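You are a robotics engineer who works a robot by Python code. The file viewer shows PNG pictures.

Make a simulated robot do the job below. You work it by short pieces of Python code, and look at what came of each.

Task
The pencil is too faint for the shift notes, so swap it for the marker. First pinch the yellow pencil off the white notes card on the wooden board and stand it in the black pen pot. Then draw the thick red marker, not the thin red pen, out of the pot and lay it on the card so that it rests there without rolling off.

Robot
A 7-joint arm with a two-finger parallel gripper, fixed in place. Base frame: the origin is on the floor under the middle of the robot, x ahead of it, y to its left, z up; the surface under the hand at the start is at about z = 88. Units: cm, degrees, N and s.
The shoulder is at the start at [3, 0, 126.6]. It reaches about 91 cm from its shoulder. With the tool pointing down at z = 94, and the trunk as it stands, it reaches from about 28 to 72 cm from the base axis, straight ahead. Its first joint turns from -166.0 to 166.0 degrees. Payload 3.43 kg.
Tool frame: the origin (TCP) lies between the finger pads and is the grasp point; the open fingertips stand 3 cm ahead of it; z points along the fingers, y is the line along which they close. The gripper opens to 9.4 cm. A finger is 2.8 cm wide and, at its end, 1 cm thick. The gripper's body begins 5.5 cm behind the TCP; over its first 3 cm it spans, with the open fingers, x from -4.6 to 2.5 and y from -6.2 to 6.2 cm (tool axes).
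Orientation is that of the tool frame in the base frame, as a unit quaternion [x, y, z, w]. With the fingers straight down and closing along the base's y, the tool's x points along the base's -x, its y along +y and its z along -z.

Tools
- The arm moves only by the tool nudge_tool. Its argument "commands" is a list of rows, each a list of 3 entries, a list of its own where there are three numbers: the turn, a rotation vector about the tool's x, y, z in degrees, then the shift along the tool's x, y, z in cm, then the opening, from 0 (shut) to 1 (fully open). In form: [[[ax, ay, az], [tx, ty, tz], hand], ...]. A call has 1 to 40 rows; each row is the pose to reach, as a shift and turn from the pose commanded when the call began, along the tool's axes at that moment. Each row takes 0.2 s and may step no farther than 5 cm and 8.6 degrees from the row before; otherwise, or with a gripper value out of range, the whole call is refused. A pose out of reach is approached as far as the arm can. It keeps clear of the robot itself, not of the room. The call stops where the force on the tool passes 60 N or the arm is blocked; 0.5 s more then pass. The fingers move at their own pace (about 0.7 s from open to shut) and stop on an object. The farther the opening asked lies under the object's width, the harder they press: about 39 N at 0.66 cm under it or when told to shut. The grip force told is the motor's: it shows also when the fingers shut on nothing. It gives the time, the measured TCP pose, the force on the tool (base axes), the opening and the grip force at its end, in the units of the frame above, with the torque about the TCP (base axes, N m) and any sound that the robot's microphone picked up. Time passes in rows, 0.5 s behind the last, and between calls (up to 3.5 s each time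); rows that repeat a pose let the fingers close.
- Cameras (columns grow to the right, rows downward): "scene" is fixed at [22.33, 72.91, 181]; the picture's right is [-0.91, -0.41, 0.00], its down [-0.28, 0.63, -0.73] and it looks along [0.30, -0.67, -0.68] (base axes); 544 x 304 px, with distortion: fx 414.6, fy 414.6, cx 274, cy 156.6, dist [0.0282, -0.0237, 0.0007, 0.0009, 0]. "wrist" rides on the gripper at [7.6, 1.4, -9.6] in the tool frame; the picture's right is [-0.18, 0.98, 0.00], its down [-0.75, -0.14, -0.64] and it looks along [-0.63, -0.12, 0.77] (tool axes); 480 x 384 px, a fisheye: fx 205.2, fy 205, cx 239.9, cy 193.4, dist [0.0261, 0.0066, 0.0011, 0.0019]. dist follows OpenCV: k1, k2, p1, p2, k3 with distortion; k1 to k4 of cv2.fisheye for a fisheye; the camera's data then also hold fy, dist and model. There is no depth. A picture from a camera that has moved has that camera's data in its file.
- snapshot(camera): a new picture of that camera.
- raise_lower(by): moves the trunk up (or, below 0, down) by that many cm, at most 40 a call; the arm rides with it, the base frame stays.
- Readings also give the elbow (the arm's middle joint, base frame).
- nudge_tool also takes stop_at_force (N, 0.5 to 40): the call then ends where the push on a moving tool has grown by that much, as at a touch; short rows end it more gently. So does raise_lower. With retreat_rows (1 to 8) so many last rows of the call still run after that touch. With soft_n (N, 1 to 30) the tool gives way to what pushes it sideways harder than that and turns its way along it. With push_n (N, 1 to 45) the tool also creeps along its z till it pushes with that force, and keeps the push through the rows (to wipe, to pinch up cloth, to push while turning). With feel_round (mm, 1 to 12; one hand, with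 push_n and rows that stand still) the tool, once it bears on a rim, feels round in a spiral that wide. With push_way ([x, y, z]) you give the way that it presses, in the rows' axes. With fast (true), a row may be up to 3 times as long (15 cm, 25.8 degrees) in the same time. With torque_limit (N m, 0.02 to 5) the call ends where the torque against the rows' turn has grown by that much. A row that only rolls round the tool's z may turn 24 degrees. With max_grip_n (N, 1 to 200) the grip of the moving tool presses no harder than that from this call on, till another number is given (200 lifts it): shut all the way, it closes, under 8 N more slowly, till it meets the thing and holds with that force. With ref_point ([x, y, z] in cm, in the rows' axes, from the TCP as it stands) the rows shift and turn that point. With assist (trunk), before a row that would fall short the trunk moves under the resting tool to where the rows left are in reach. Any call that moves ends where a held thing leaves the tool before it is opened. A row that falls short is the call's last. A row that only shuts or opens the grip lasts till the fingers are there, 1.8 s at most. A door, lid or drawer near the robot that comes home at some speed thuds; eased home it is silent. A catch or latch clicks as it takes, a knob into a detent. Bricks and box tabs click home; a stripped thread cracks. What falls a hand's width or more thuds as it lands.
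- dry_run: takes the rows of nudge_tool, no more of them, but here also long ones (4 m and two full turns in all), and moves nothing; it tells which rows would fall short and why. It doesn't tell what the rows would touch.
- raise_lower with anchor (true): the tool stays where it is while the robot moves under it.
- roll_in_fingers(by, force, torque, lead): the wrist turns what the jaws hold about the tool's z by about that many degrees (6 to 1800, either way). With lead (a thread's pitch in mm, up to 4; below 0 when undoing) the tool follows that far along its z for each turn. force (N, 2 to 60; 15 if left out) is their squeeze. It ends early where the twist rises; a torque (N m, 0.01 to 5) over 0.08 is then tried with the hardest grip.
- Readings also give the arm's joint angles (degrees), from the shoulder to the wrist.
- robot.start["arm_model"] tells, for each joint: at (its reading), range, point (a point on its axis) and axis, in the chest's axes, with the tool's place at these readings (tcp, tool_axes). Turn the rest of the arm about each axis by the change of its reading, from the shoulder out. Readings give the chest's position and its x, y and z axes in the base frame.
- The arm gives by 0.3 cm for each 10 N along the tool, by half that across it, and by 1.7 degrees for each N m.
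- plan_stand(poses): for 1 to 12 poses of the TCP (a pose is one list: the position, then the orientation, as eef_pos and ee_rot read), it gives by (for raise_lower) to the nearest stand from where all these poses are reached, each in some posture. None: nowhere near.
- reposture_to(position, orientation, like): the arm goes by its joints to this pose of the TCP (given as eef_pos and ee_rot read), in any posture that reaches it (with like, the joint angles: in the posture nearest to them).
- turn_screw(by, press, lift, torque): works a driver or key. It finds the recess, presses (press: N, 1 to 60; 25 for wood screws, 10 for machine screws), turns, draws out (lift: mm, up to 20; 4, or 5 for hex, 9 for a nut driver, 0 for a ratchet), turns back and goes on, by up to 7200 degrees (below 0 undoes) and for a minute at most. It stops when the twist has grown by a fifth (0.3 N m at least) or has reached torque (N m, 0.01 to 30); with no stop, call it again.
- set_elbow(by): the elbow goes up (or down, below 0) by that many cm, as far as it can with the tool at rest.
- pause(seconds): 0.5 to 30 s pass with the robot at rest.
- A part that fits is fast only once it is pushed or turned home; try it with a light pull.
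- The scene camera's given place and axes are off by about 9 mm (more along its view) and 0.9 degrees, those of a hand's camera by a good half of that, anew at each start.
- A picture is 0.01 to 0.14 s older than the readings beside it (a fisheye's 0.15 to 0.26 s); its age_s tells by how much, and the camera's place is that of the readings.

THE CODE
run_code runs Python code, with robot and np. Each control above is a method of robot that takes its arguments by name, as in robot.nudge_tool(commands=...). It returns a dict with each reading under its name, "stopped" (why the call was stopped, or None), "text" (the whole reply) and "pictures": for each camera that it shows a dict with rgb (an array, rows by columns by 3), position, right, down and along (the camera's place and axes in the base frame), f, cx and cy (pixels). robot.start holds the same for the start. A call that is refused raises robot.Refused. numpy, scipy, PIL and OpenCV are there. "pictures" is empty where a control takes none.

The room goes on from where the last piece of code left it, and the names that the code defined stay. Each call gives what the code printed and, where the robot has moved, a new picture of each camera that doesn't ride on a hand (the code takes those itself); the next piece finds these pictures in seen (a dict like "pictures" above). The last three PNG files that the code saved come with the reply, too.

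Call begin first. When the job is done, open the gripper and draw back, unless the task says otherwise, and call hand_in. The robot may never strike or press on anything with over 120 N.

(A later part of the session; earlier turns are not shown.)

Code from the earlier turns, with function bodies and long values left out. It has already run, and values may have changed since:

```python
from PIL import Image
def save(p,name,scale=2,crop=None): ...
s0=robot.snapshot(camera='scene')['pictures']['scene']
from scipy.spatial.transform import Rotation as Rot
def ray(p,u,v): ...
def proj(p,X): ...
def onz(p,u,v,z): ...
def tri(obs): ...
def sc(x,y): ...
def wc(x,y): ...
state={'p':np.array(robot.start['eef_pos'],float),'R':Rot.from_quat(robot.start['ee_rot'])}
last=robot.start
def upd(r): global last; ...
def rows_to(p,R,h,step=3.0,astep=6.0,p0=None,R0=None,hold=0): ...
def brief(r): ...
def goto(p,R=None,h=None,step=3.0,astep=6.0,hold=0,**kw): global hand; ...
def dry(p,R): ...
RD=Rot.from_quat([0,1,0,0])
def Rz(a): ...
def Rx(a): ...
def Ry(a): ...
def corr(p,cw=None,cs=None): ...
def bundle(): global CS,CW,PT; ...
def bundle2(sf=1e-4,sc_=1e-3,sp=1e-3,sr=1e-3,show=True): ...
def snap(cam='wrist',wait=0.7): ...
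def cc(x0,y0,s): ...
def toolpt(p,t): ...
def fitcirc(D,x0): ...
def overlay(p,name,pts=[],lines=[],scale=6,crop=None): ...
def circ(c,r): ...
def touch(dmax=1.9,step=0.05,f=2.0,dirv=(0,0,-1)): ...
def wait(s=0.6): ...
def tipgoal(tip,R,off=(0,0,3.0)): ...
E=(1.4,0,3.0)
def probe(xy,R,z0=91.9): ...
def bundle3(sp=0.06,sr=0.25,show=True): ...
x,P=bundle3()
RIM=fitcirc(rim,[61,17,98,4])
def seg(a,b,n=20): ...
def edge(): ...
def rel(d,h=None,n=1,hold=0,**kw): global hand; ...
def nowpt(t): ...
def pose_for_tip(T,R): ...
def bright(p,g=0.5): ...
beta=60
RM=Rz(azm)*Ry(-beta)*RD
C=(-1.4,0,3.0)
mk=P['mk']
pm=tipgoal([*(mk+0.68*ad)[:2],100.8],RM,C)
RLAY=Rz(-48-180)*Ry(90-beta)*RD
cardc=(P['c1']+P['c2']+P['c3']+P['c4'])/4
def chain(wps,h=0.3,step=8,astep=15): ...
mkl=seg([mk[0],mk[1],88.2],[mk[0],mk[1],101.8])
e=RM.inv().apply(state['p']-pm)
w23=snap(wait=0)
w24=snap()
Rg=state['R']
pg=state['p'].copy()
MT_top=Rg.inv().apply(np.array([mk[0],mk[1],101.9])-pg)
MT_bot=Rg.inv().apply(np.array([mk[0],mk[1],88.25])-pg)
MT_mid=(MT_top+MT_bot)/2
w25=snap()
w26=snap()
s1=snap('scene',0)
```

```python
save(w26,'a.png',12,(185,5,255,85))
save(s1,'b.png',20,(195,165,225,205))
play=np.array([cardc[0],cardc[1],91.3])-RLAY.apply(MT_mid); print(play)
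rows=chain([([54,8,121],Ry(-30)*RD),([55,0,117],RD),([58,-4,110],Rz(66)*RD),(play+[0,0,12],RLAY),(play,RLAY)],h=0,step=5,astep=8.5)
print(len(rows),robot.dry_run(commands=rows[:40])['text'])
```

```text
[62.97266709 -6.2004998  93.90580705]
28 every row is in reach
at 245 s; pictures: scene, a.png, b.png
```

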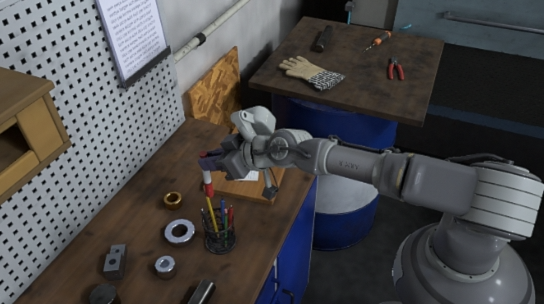

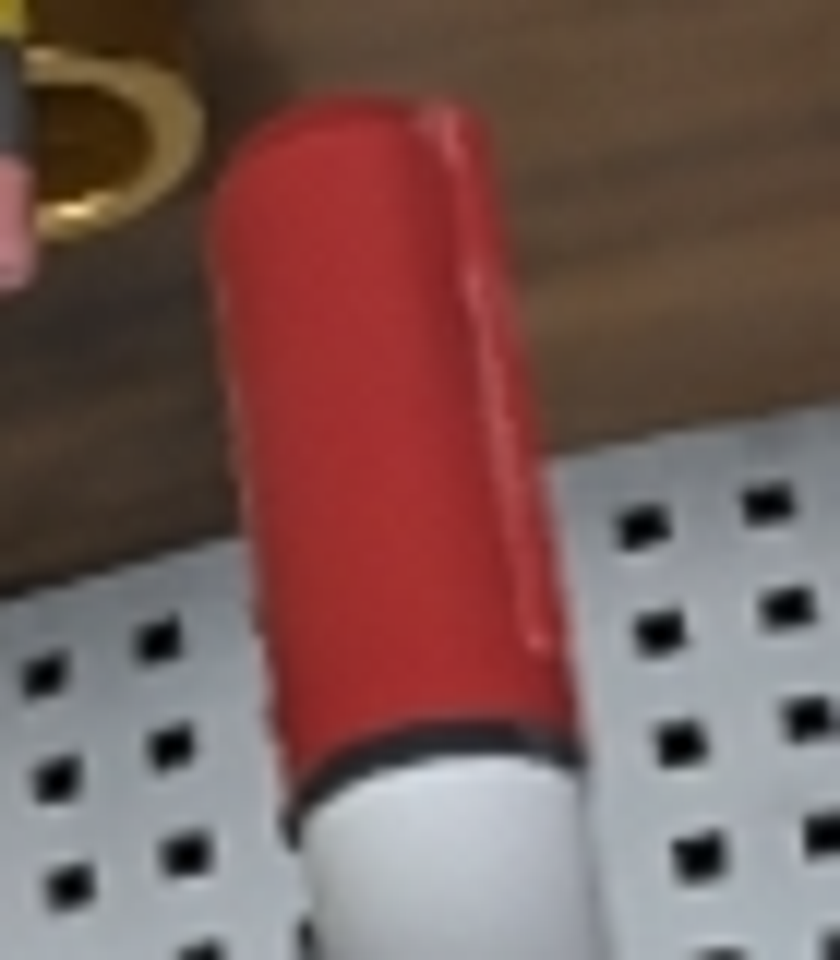

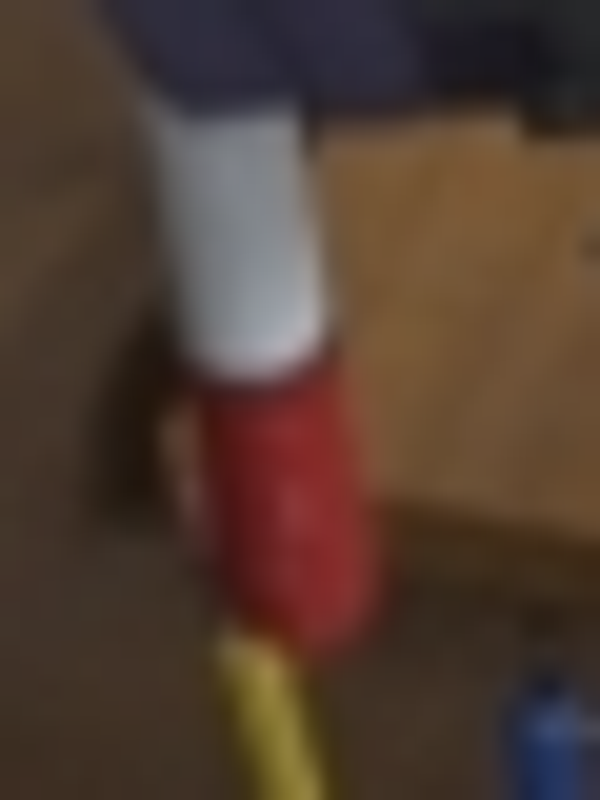

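```python
def tooltri(obs):
    A=np.zeros((3,3));b=np.zeros(3)
    for (u,v),p,q in obs:
        o,d=ray(corr(s0),u,v); R=Rot.from_quat(q); o=R.inv().apply(o-np.array(p)); d=R.inv().apply(d)
        M=np.eye(3)-np.outer(d,d);A+=M;b+=M@o
    return np.linalg.solve(A,b).round(1)
lens=tooltri([(cc(170,50,5)(551,175),[62.99,-3.1,117.27],[0.579,0.578,0.405,-0.408]),(cc(170,150,8)(645,78),[65.23,11.87,101.91],[0.594,0.529,0.379,-0.472])])
brk=tooltri([(cc(260,0,6)(162,235),robot.start['eef_pos'],[0,1,0,0]),(cc(170,100,6)(380,95),[59.2,18.37,121.03],[0.024,0.865,-0.018,0.501]),(cc(180,160,8)(480,235),[59.15,18.46,100.97],[0.025,0.865,-0.018,0.502])])
print(lens,brk)
for a in (-48,-55,-62):
    Rl=Rz(a-180)*Ry(90-beta)*RD; pl=np.array([cardc[0],cardc[1],91.3])-Rl.apply(MT_mid)
    print(a,[(pl+Rl.apply(t)).round(1) for t in (lens,brk,(0,0,-20.5),(-4.6,-6.2,-5.5))])
```

```text
[ -2.   -5.1 -12.5] [ -9.4   0.5 -12.6]
-48 [array([ 61.4,   3.1, 103.7]), array([ 52.9,   4.2, 100.1]), array([ 56.1,   1.4, 111.7]), array([63.1,  3. , 96.4])]
-55 [array([ 63.2,   3.7, 103.7]), array([ 54.9,   5.8, 100.1]), array([ 57.7,   2.7, 111.7]), array([64.8,  3.3, 96.4])]
-62 [array([ 64.9,   4.1, 103.7]), array([ 57. ,   7.2, 100.1]), array([ 59.4,   3.7, 111.7]), array([66.5,  3.5, 96.4])]
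at 245 s; pictures: none, as the robot has not moved
```

```python
goto([54,8,122],Ry(-30)*RD,step=1.5,astep=3)
goto([55,0,118],RD,step=1.5,astep=3)
goto([58,-5,112],Rz(66)*RD,step=1.5,astep=4)
RLAY=Rz(-52-180)*Ry(90-beta)*RD
play=np.array([cardc[0],cardc[1],91.3])-RLAY.apply(MT_mid)
goto(play+[0,-2,13],RLAY,step=1.5,astep=4)
w27=snap(); s1=snap('scene',0); brief(last); print(nowpt(MT_top),nowpt(MT_bot))
cardl=np.concatenate([seg(P[a],P[b]) for a,b in [('c1','c2'),('c2','c3'),('c3','c4'),('c4','c1')]])
overlay(w27,'b.png',lines=[seg(nowpt(MT_top),nowpt(MT_bot)),cardl],scale=2.5)
overlay(s1,'c.png',pts=[nowpt(MT_top),nowpt(MT_bot)],scale=5,crop=(170,60,350,270))
```

```text
pos [53.96, 8.09, 121.93] q [0.002, 0.966, 0.0, 0.258] F [0.9, 0.1, 0.6] gap 1.53 grip 18.0 stop None J [-75.1, 38.5, -94.6, 101.9, -126.4, -57.0, 149.2]
pos [54.86, -0.21, 118.08] q [0.001, 1.0, 0.002, 0.002] F [0.4, -0.2, -1.3] gap 1.53 grip 18.7 stop None J [-42.9, 45.5, -78.3, 80.3, -135.4, -88.6, 148.3]
pos [58.13, -4.68, 112.0] q [-0.545, 0.838, 0.0, -0.002] F [-0.5, 0.3, -0.2] gap 1.53 grip 17.7 stop None J [-29.0, 44.5, -59.5, 78.1, -142.2, -78.5, 83.6]
pos [63.42, -7.97, 106.91] q [0.867, -0.425, 0.232, 0.114] F [-0.4, -0.3, -1.6] gap 1.53 grip 17.6 stop None J [-39.1, 52.7, -66.1, 88.2, -142.8, -44.2, 24.6]
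pos [63.4, -7.93, 106.89] q [0.868, -0.424, 0.233, 0.114] F [-1.0, -0.9, 0.1] gap 1.53 grip 17.7 stop None J [-39.2, 52.7, -66.1, 88.2, -142.8, -44.2, 24.6]
[ 62.9242431   -7.32081129 104.24462171] [ 71.3138005  -18.08754923 104.33658256]
at 259 s; pictures: scene, b.png, c.png
```

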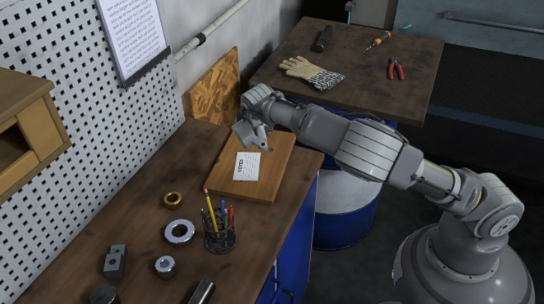

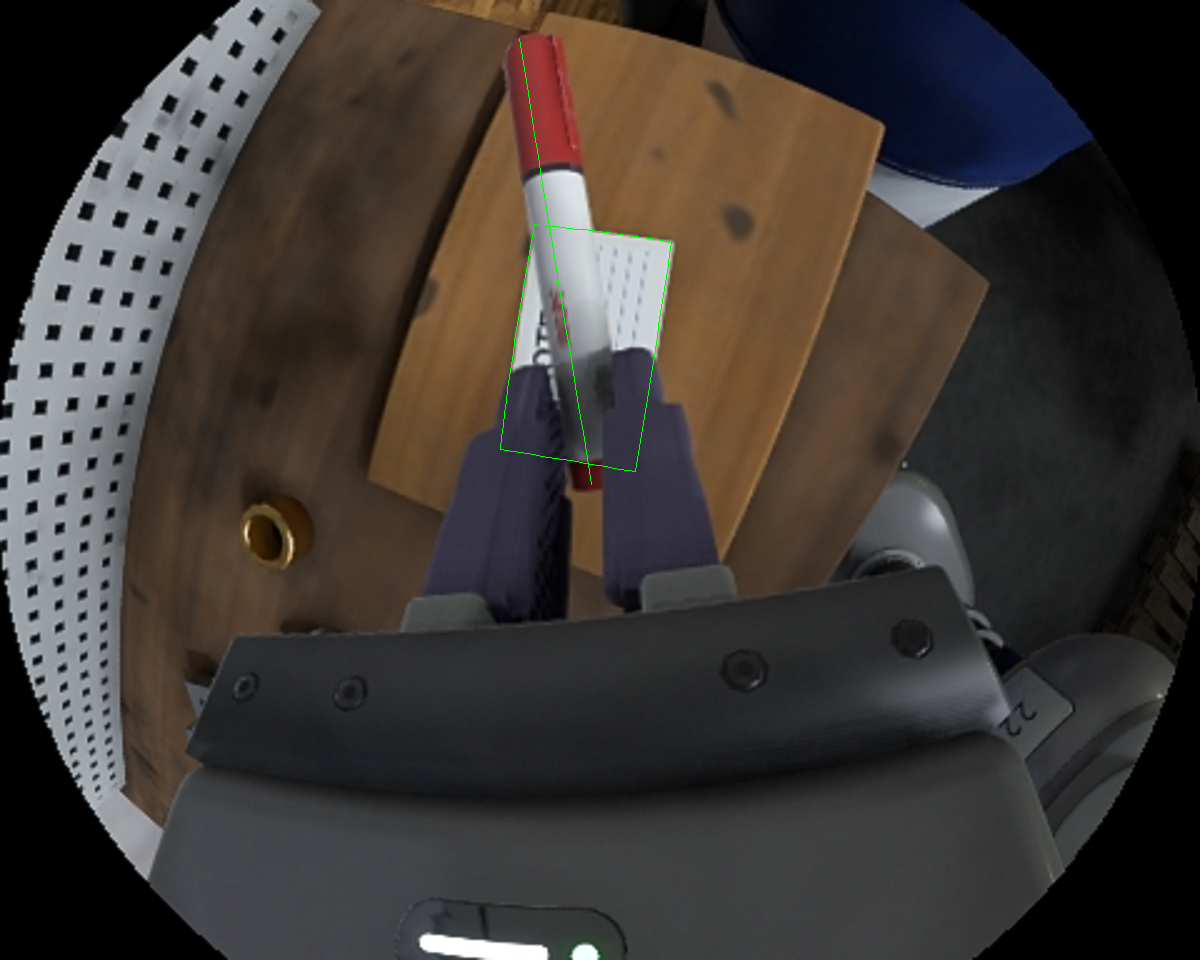

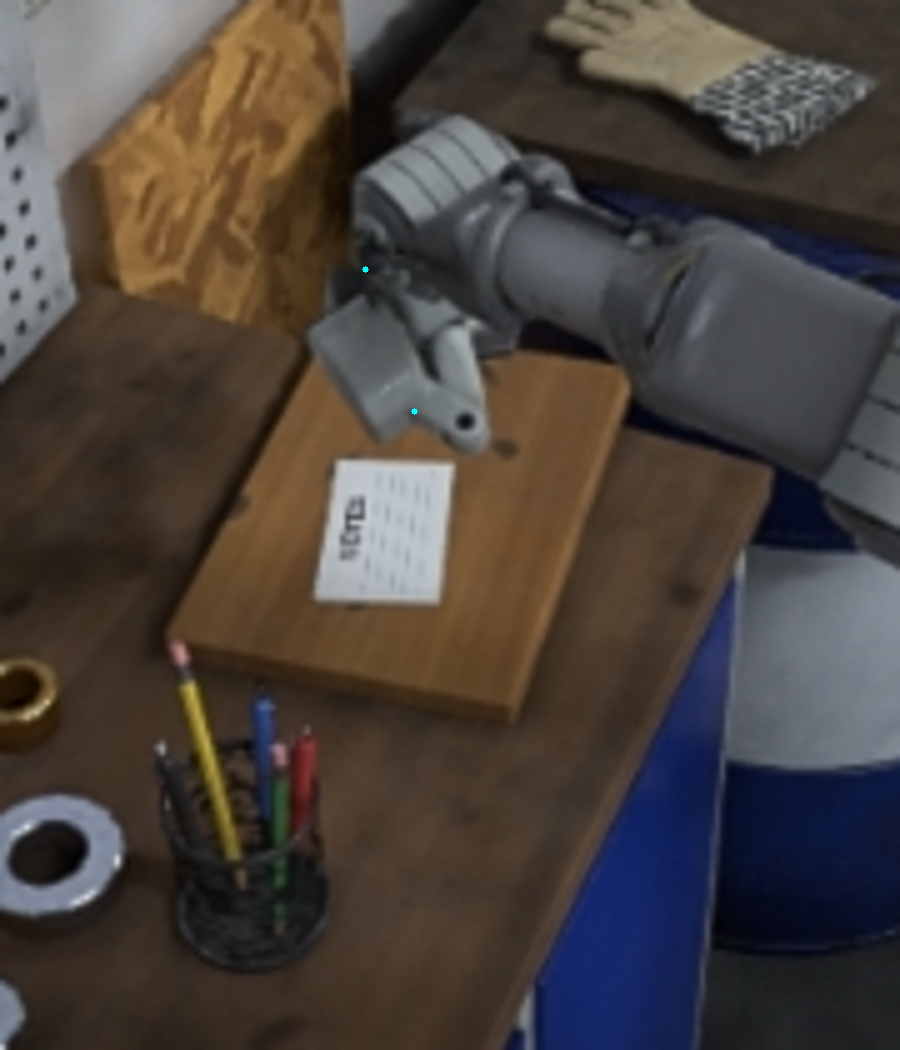

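```python
MT_bot[1]=0.25; MT_mid=(MT_top+MT_bot)/2
play=np.array([cardc[0],cardc[1],91.25])-RLAY.apply(MT_mid)
goto(play+[0,0,5],RLAY,step=1); wait()
goto(play+[0,0,1.1],RLAY,step=0.5,stop_at_force=3)
w28=snap(); s1=snap('scene',0); brief(last); print(nowpt(MT_top),nowpt(MT_bot),nowpt(C),last['elbow'])
overlay(w28,'b.png',lines=[seg(nowpt(MT_top),nowpt(MT_bot)),cardl],scale=2.5)
overlay(s1,'c.png',pts=[nowpt(MT_top),nowpt(MT_bot)],scale=5,crop=(170,60,350,270))
```

```text
pos [63.26, -5.92, 98.98] q [0.868, -0.425, 0.232, 0.114] F [0.5, 0.1, -0.4] gap 1.53 grip 18.0 stop None J [-39.8, 58.5, -61.3, 91.9, -137.8, -36.5, 25.2]
pos [63.36, -5.88, 94.76] q [0.87, -0.421, 0.233, 0.113] F [0.2, -0.3, 0.4] gap 1.53 grip 18.2 stop None J [-38.2, 61.7, -57.9, 92.0, -135.0, -32.5, 24.1]
pos [63.35, -5.89, 94.76] q [0.87, -0.42, 0.233, 0.113] F [-0.3, -0.9, 0.0] gap 1.53 grip 18.0 stop None J [-38.3, 61.7, -57.9, 92.0, -135.0, -32.5, 24.0]
[62.86608066 -5.28431168 92.11529859] [ 71.15758147 -16.12971843  92.19556569] [63.52686468 -6.11753974 91.46197869] [30.85, 17.64, 127.17]
at 265 s; pictures: scene, b.png, c.png
```

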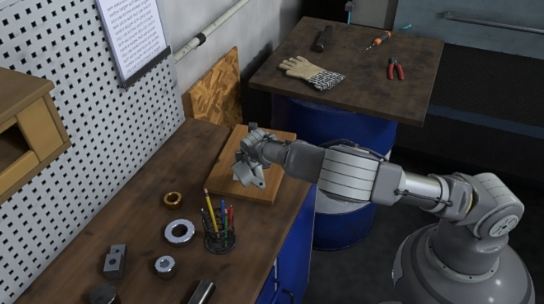

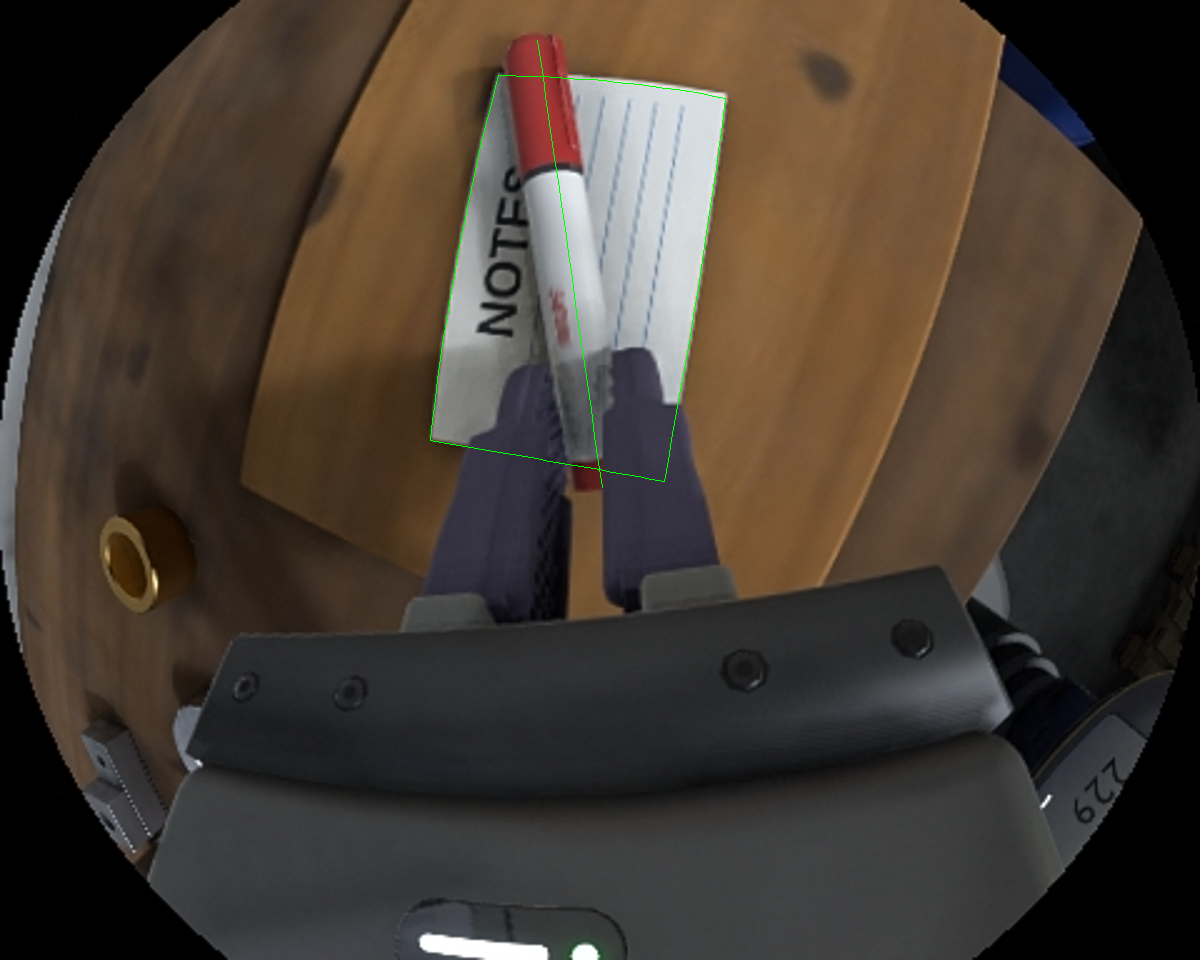

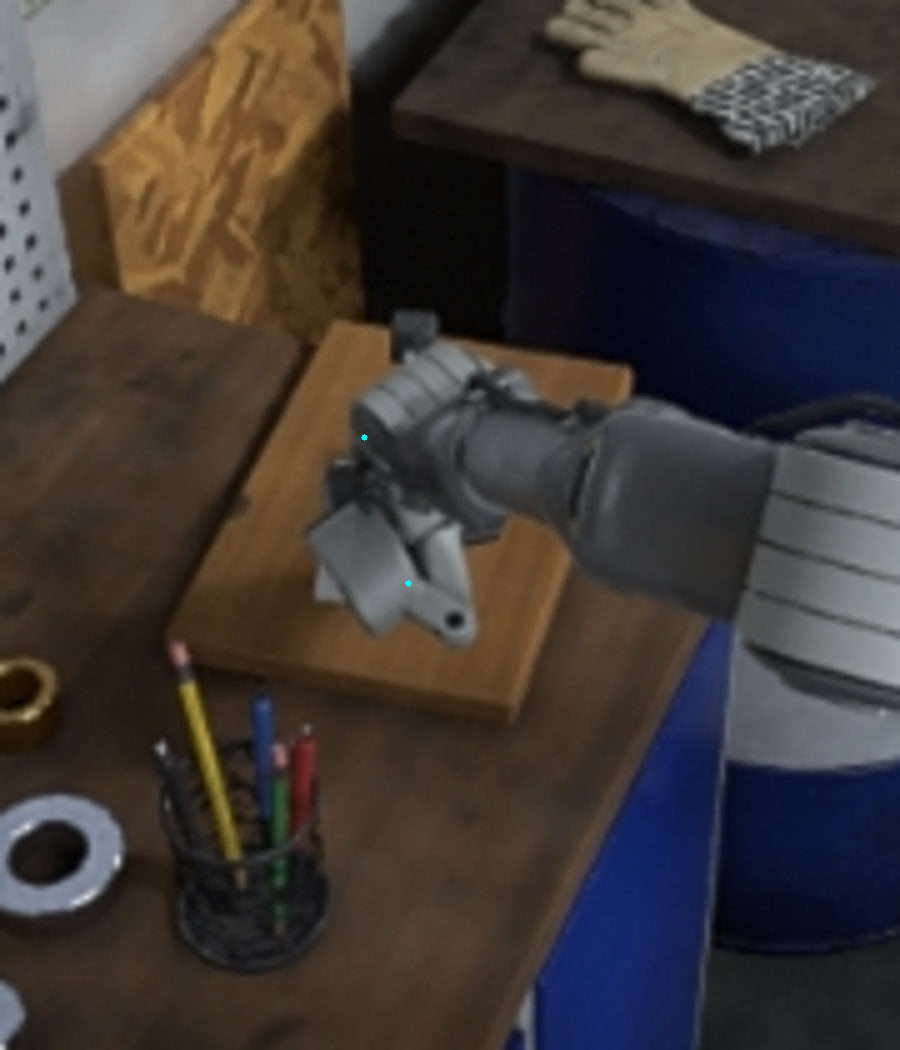

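```python
RLAY=Rz(-57-180)*Ry(90-beta)*RD
play=np.array([cardc[0],cardc[1],91.25])-0.3*RLAY.apply([0,1,0])-RLAY.apply(MT_mid)
goto(play+[0,0,0.8],RLAY,step=0.3,astep=1.5); wait(); print(nowpt(MT_top).round(2),nowpt(MT_bot).round(2))
r=touch(dmax=1.3,step=0.035,f=2.0); r=wait(1.0); print(nowpt(MT_top).round(2),nowpt(MT_bot).round(2),nowpt(C).round(2),r['force'],r['ft_torque'])
w29=snap(wait=0)
overlay(w29,'b.png',lines=[cardl],scale=4.5,crop=(140,0,340,240))
```

```text
pos [64.32, -5.32, 94.67] q [0.849, -0.461, 0.228, 0.122] F [-0.2, 0.3, -0.5] gap 1.53 grip 17.9 stop None J [-39.0, 65.4, -61.0, 87.9, -135.3, -37.7, 31.8]
[63.9  -4.67 92.03] [ 71.15 -16.23  92.1 ]
pos [64.11, -5.41, 94.02] q [0.847, -0.464, 0.228, 0.123] F [1.3, -0.9, 0.2] gap 1.53 grip 18.8 stop stopped in row 23: the force on the tool changed by as much as was asked; the commanded pose now lies on the row's line, as far along as the tool got J [-39.0, 66.1, -60.9, 87.9, -134.8, -37.4, 32.3]
[63.71 -4.75 91.38] [ 70.86 -16.38  91.46] [64.28 -5.65 90.72] [-0.6, 0.4, 2.2] [0.0, 0.02, -0.02]
at 273 s; pictures: scene, b.png
```

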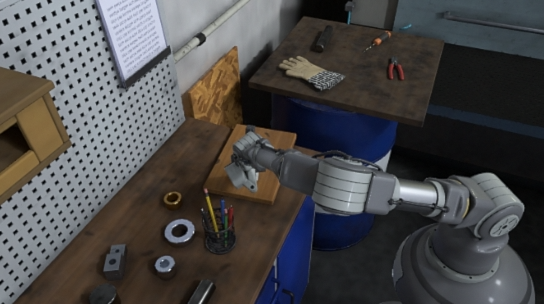

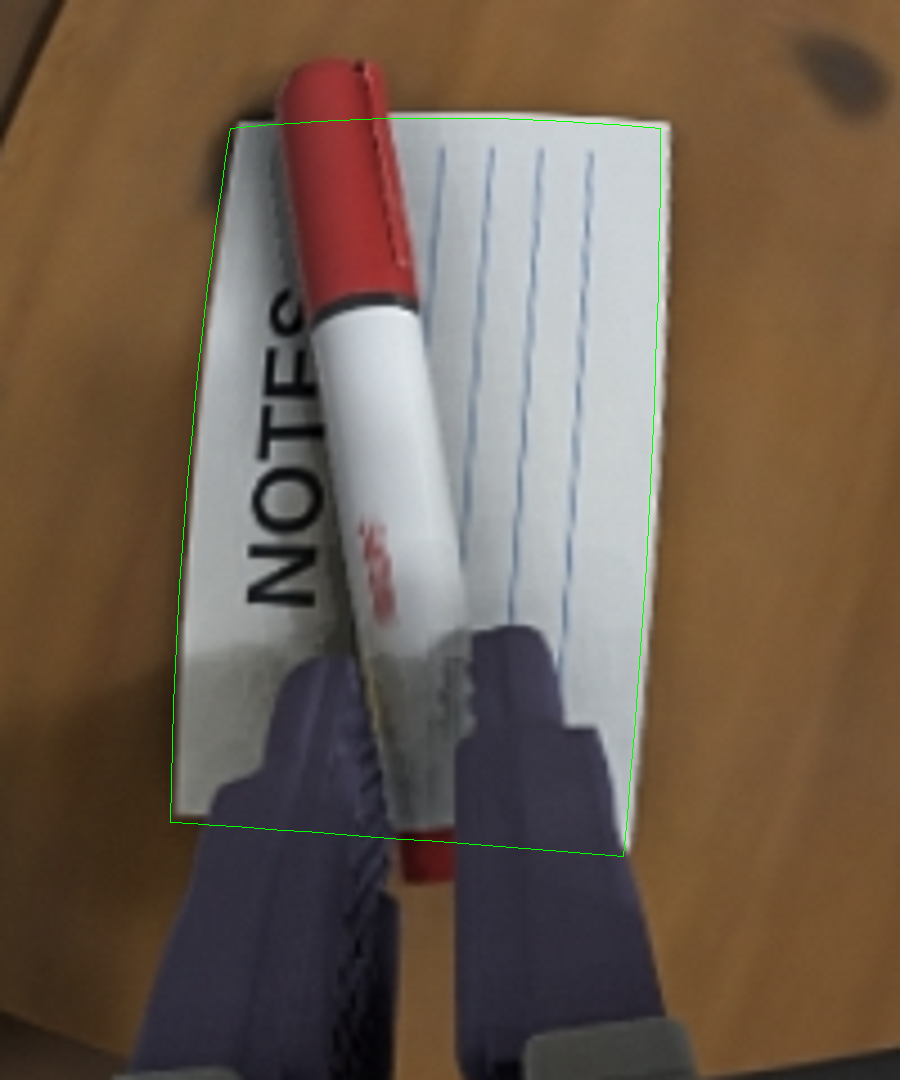

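```python
rel([0,0,0],h=0.215,hold=3)
w30=snap(wait=1.5); brief(last)
w31=snap(wait=2.0)
overlay(w30,'a.png',scale=4.5,crop=(140,0,340,240))
overlay(w31,'b.png',scale=4.5,crop=(140,0,340,240))
```

```text
pos [64.14, -5.46, 93.99] q [0.847, -0.464, 0.227, 0.123] F [0.0, -1.0, -0.1] gap 1.99 grip 0.0 stop None J [-39.0, 66.2, -60.9, 87.7, -134.9, -37.6, 32.4]
pos [64.14, -5.46, 93.99] q [0.847, -0.464, 0.227, 0.123] F [0.4, 0.8, 0.6] gap 1.99 grip 0.1 stop None J [-39.0, 66.2, -60.9, 87.7, -134.9, -37.6, 32.4]
at 279 s; pictures: scene, a.png, b.png
```

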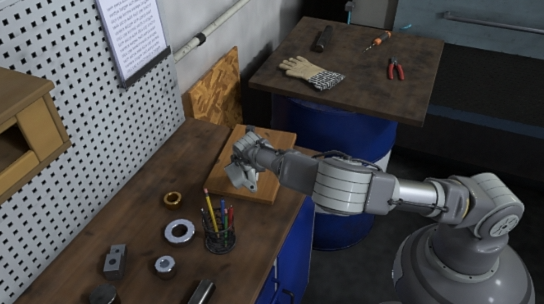

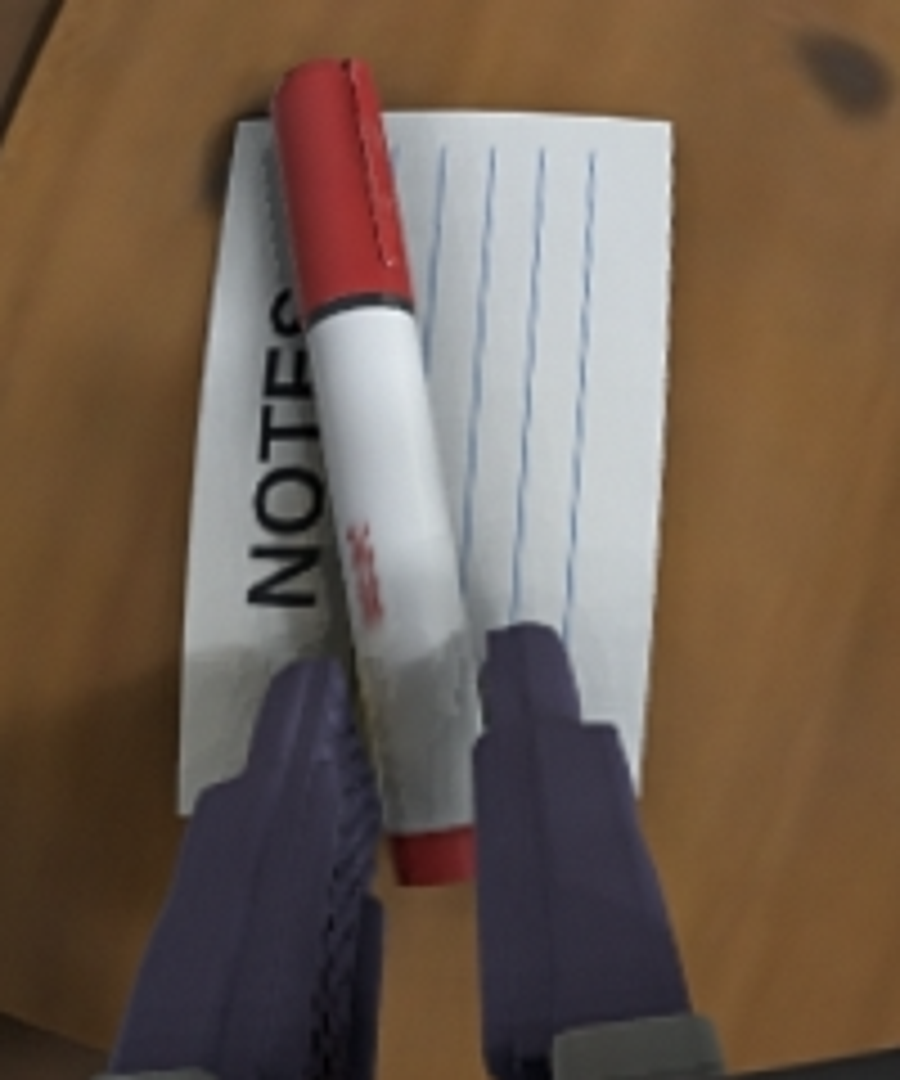

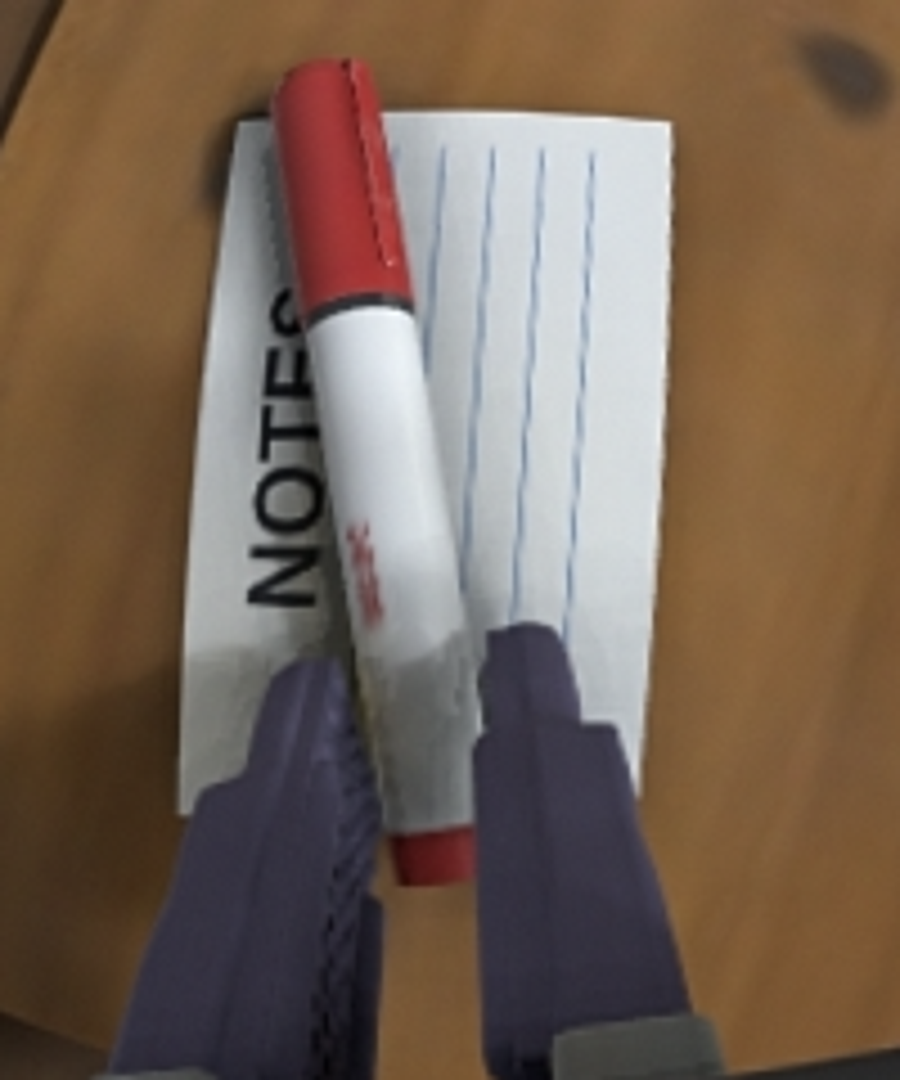

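```python
rel([0,0,0],h=0.27,hold=2)
w32=snap(wait=2.0)
rel([0,0,0],h=0.40,hold=2)
w33=snap(wait=3.0)
overlay(w32,'a.png',scale=4.5,crop=(140,0,340,240))
overlay(w33,'b.png',scale=4.5,crop=(140,0,340,240))
```

```text
pos [64.07, -5.34, 93.99] q [0.847, -0.464, 0.227, 0.123] F [-0.1, 0.3, 0.1] gap 2.59 grip 0.0 stop None J [-39.0, 66.1, -60.9, 87.9, -134.9, -37.6, 32.3]
pos [64.1, -5.34, 93.95] q [0.847, -0.464, 0.226, 0.124] F [-0.5, 0.4, 0.3] gap 3.77 grip 0.0 stop None J [-39.0, 66.2, -60.9, 87.8, -134.9, -37.6, 32.3]
at 286 s; pictures: scene, a.png, b.png
```

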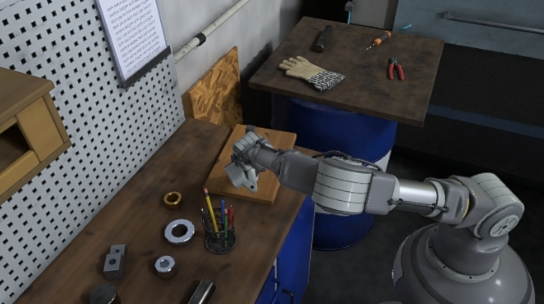

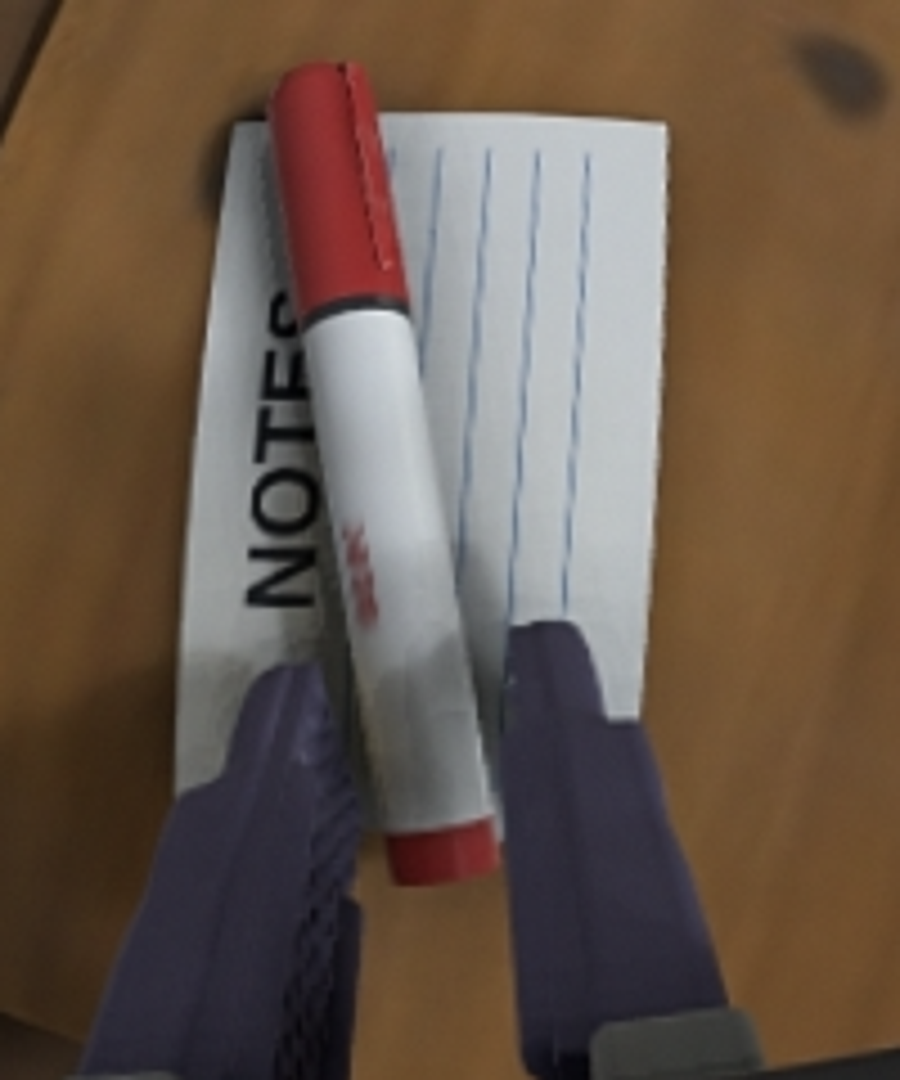

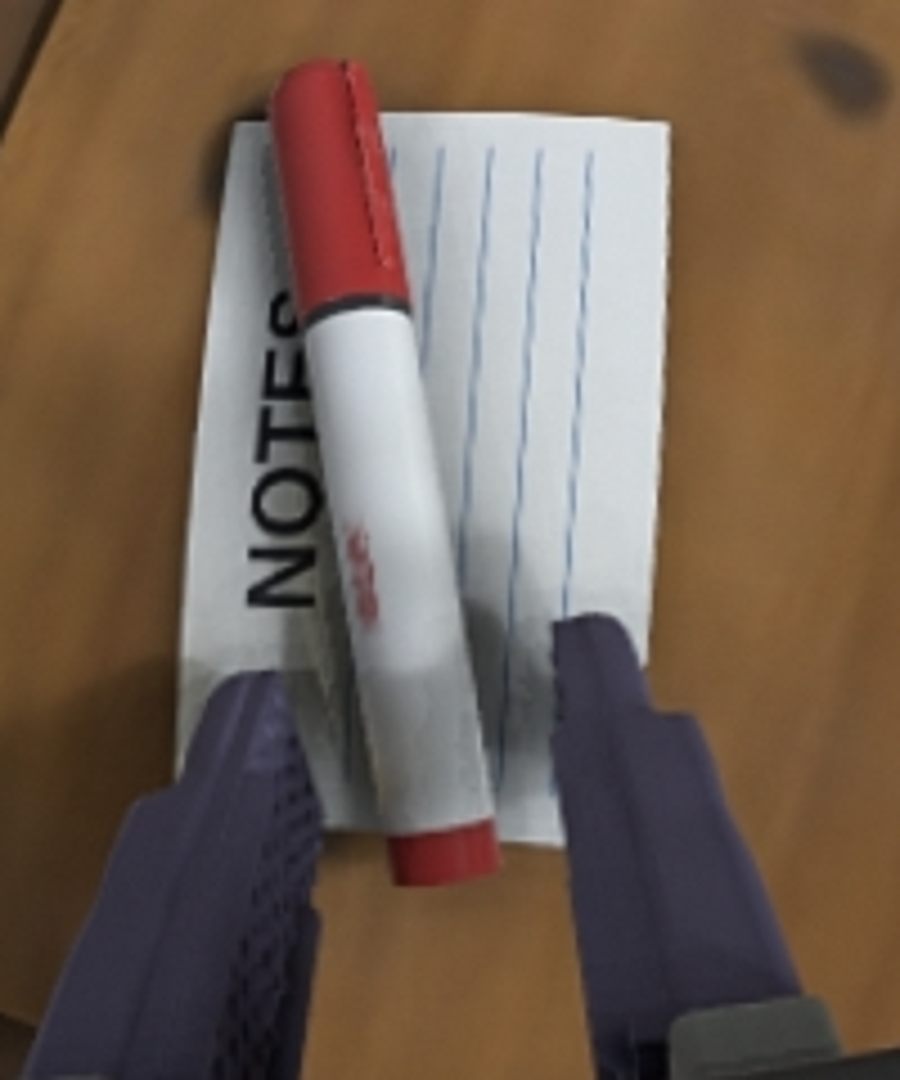

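```python
rel([0,0,4],n=8)
rel([0,0,14],n=8,h=1.0)
goto([54,-8,118],Rz(90)*RD,step=2,astep=4)
w34=snap(wait=1); sA=snap('scene',0)
goto([45,-10,122],Rz(30)*RD,step=2,astep=5)
w35=snap(wait=10); sB=snap('scene',0)
overlay(w34,'a.png',lines=[cardl,circ(RIM,RIM[3])],scale=2.5)
im=Image.new('RGB',(1500,850))
for i,s in enumerate([s0,sB]):
    im.paste(Image.fromarray(s['rgb']).crop((160,110,310,280)).resize((750,850),Image.BICUBIC),(750*i,0))
im.save('b.png')
a=sA['rgb'][145:190,228:268].astype(float); b=sB['rgb'][145:190,228:268].astype(float)
def redc(x):
    m=np.clip(x[...,0]-2.2*x[...,1],0,None); yy,xx=np.indices(m.shape); return (xx*m).sum()/m.sum(),(yy*m).sum()/m.sum()
print(redc(a),redc(b))
overlay(w35,'c.png',scale=2.5)
```

```text
pos [64.1, -5.49, 98.07] q [0.847, -0.464, 0.226, 0.124] F [0.0, -0.6, -0.2] gap 3.77 grip 0.1 stop None J [-40.2, 63.2, -64.0, 87.5, -136.7, -41.3, 32.1]
pos [64.23, -5.29, 112.13] q [0.847, -0.464, 0.227, 0.123] F [-0.1, -0.1, 0.4] gap 9.4 grip 0.0 stop None J [-41.7, 54.9, -73.6, 79.3, -143.4, -57.0, 32.8]
pos [53.76, -8.23, 117.87] q [0.708, -0.706, 0.0, 0.0] F [0.2, -0.2, -0.7] gap 9.4 grip 0.0 stop None J [-33.9, 42.7, -74.9, 81.4, -139.0, -86.4, 50.7]
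pos [45.14, -9.99, 121.97] q [-0.261, 0.965, -0.002, 0.002] F [0.0, -0.3, -0.1] gap 9.4 grip 0.1 stop None J [-46.0, 43.7, -98.2, 94.2, -136.7, -92.4, 96.9]
(np.float64(15.974095394736842), np.float64(13.216694078947368)) (np.float64(16.013770757391658), np.float64(13.268529769137304))
at 307 s; pictures: scene, a.png, b.png, c.png
```

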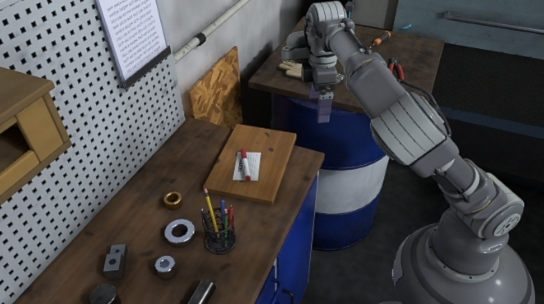

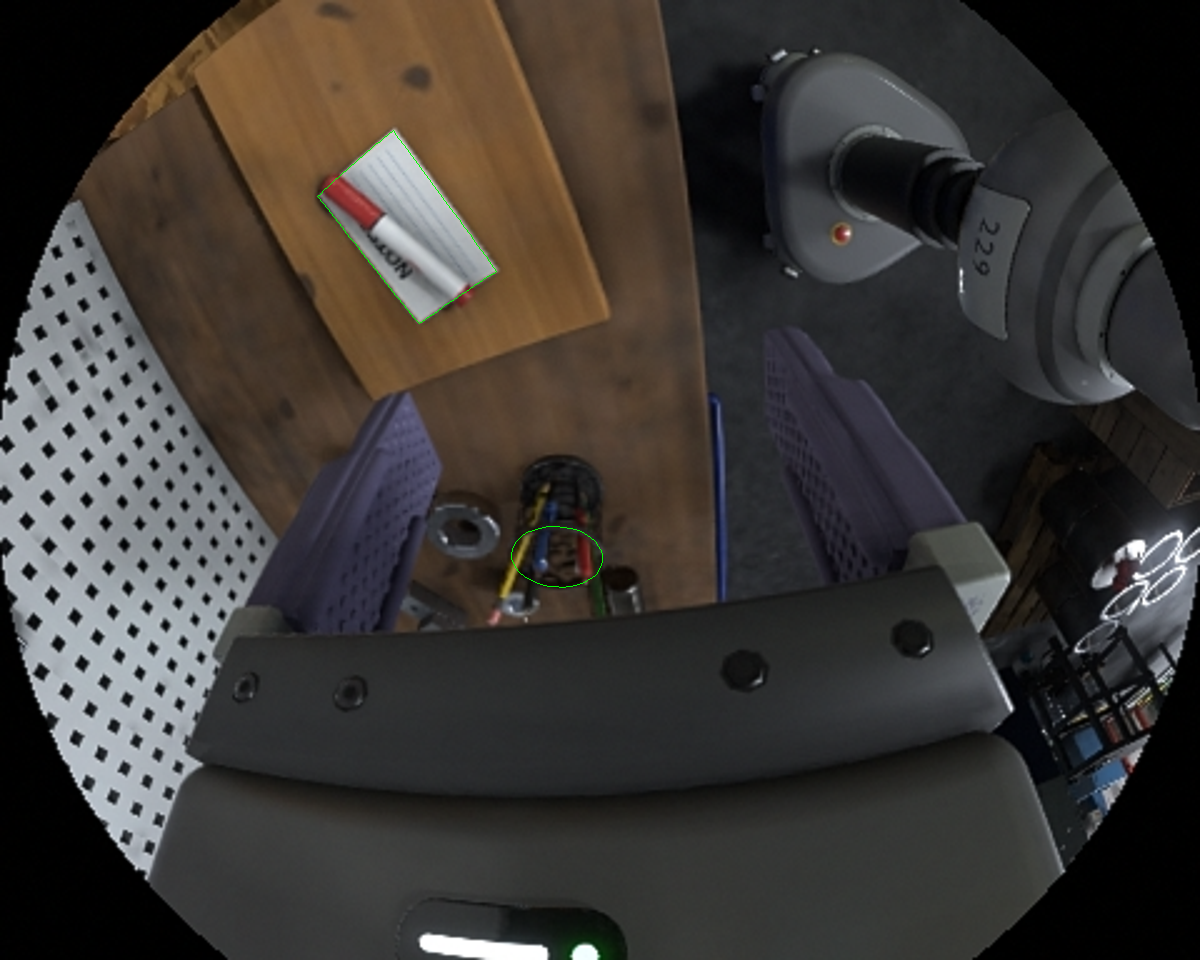

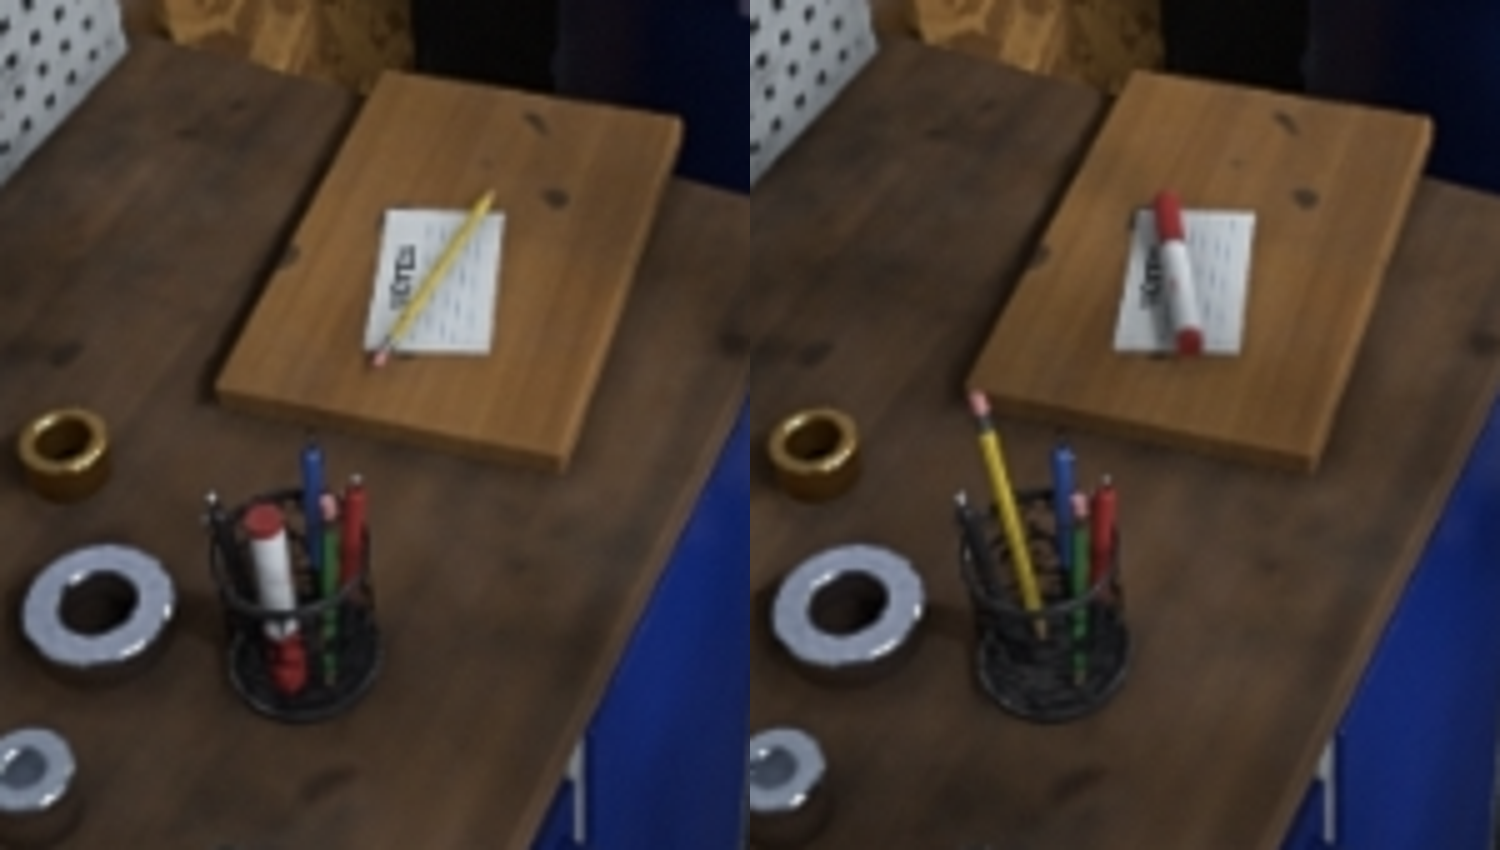

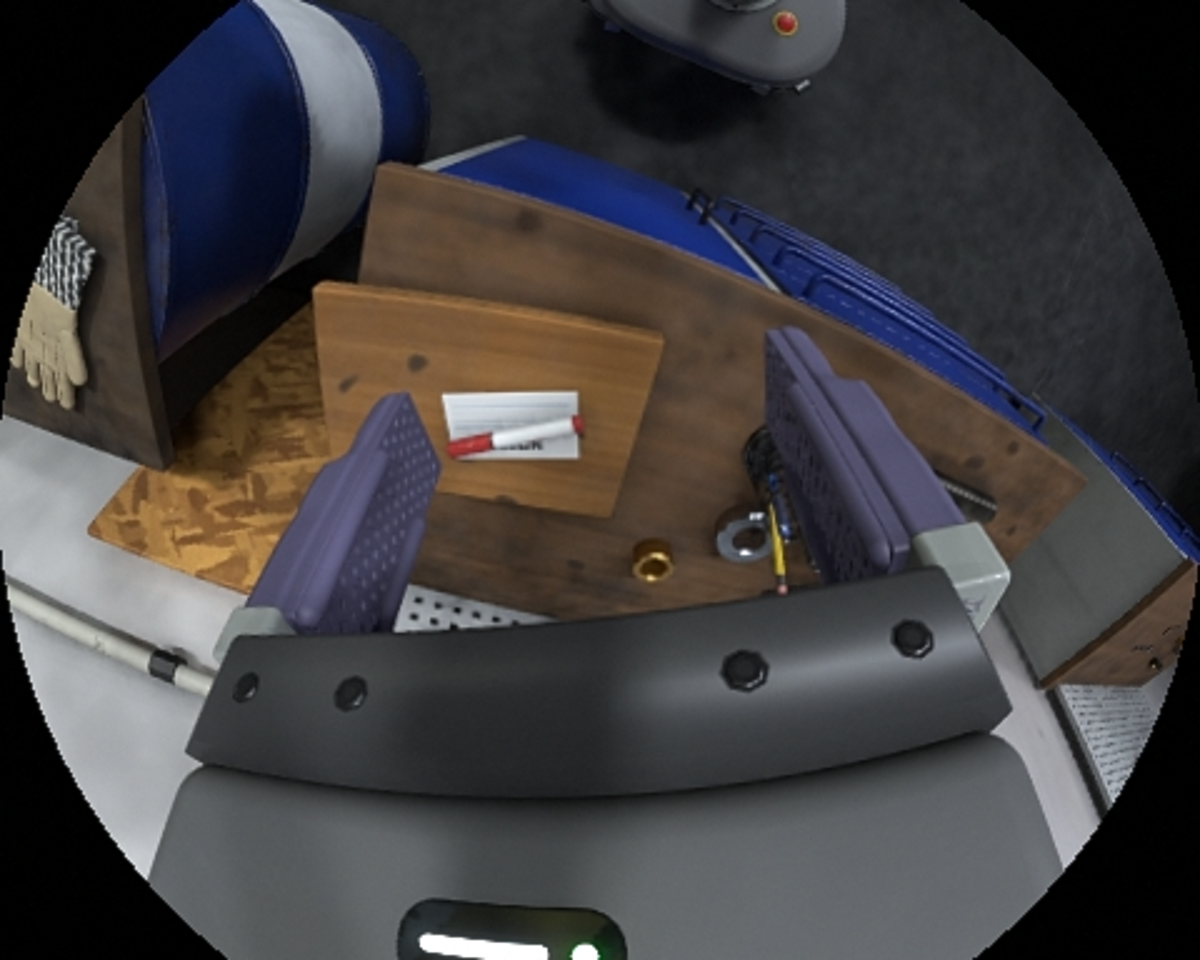

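Request:
hand_in()

```text
Handed in.
```

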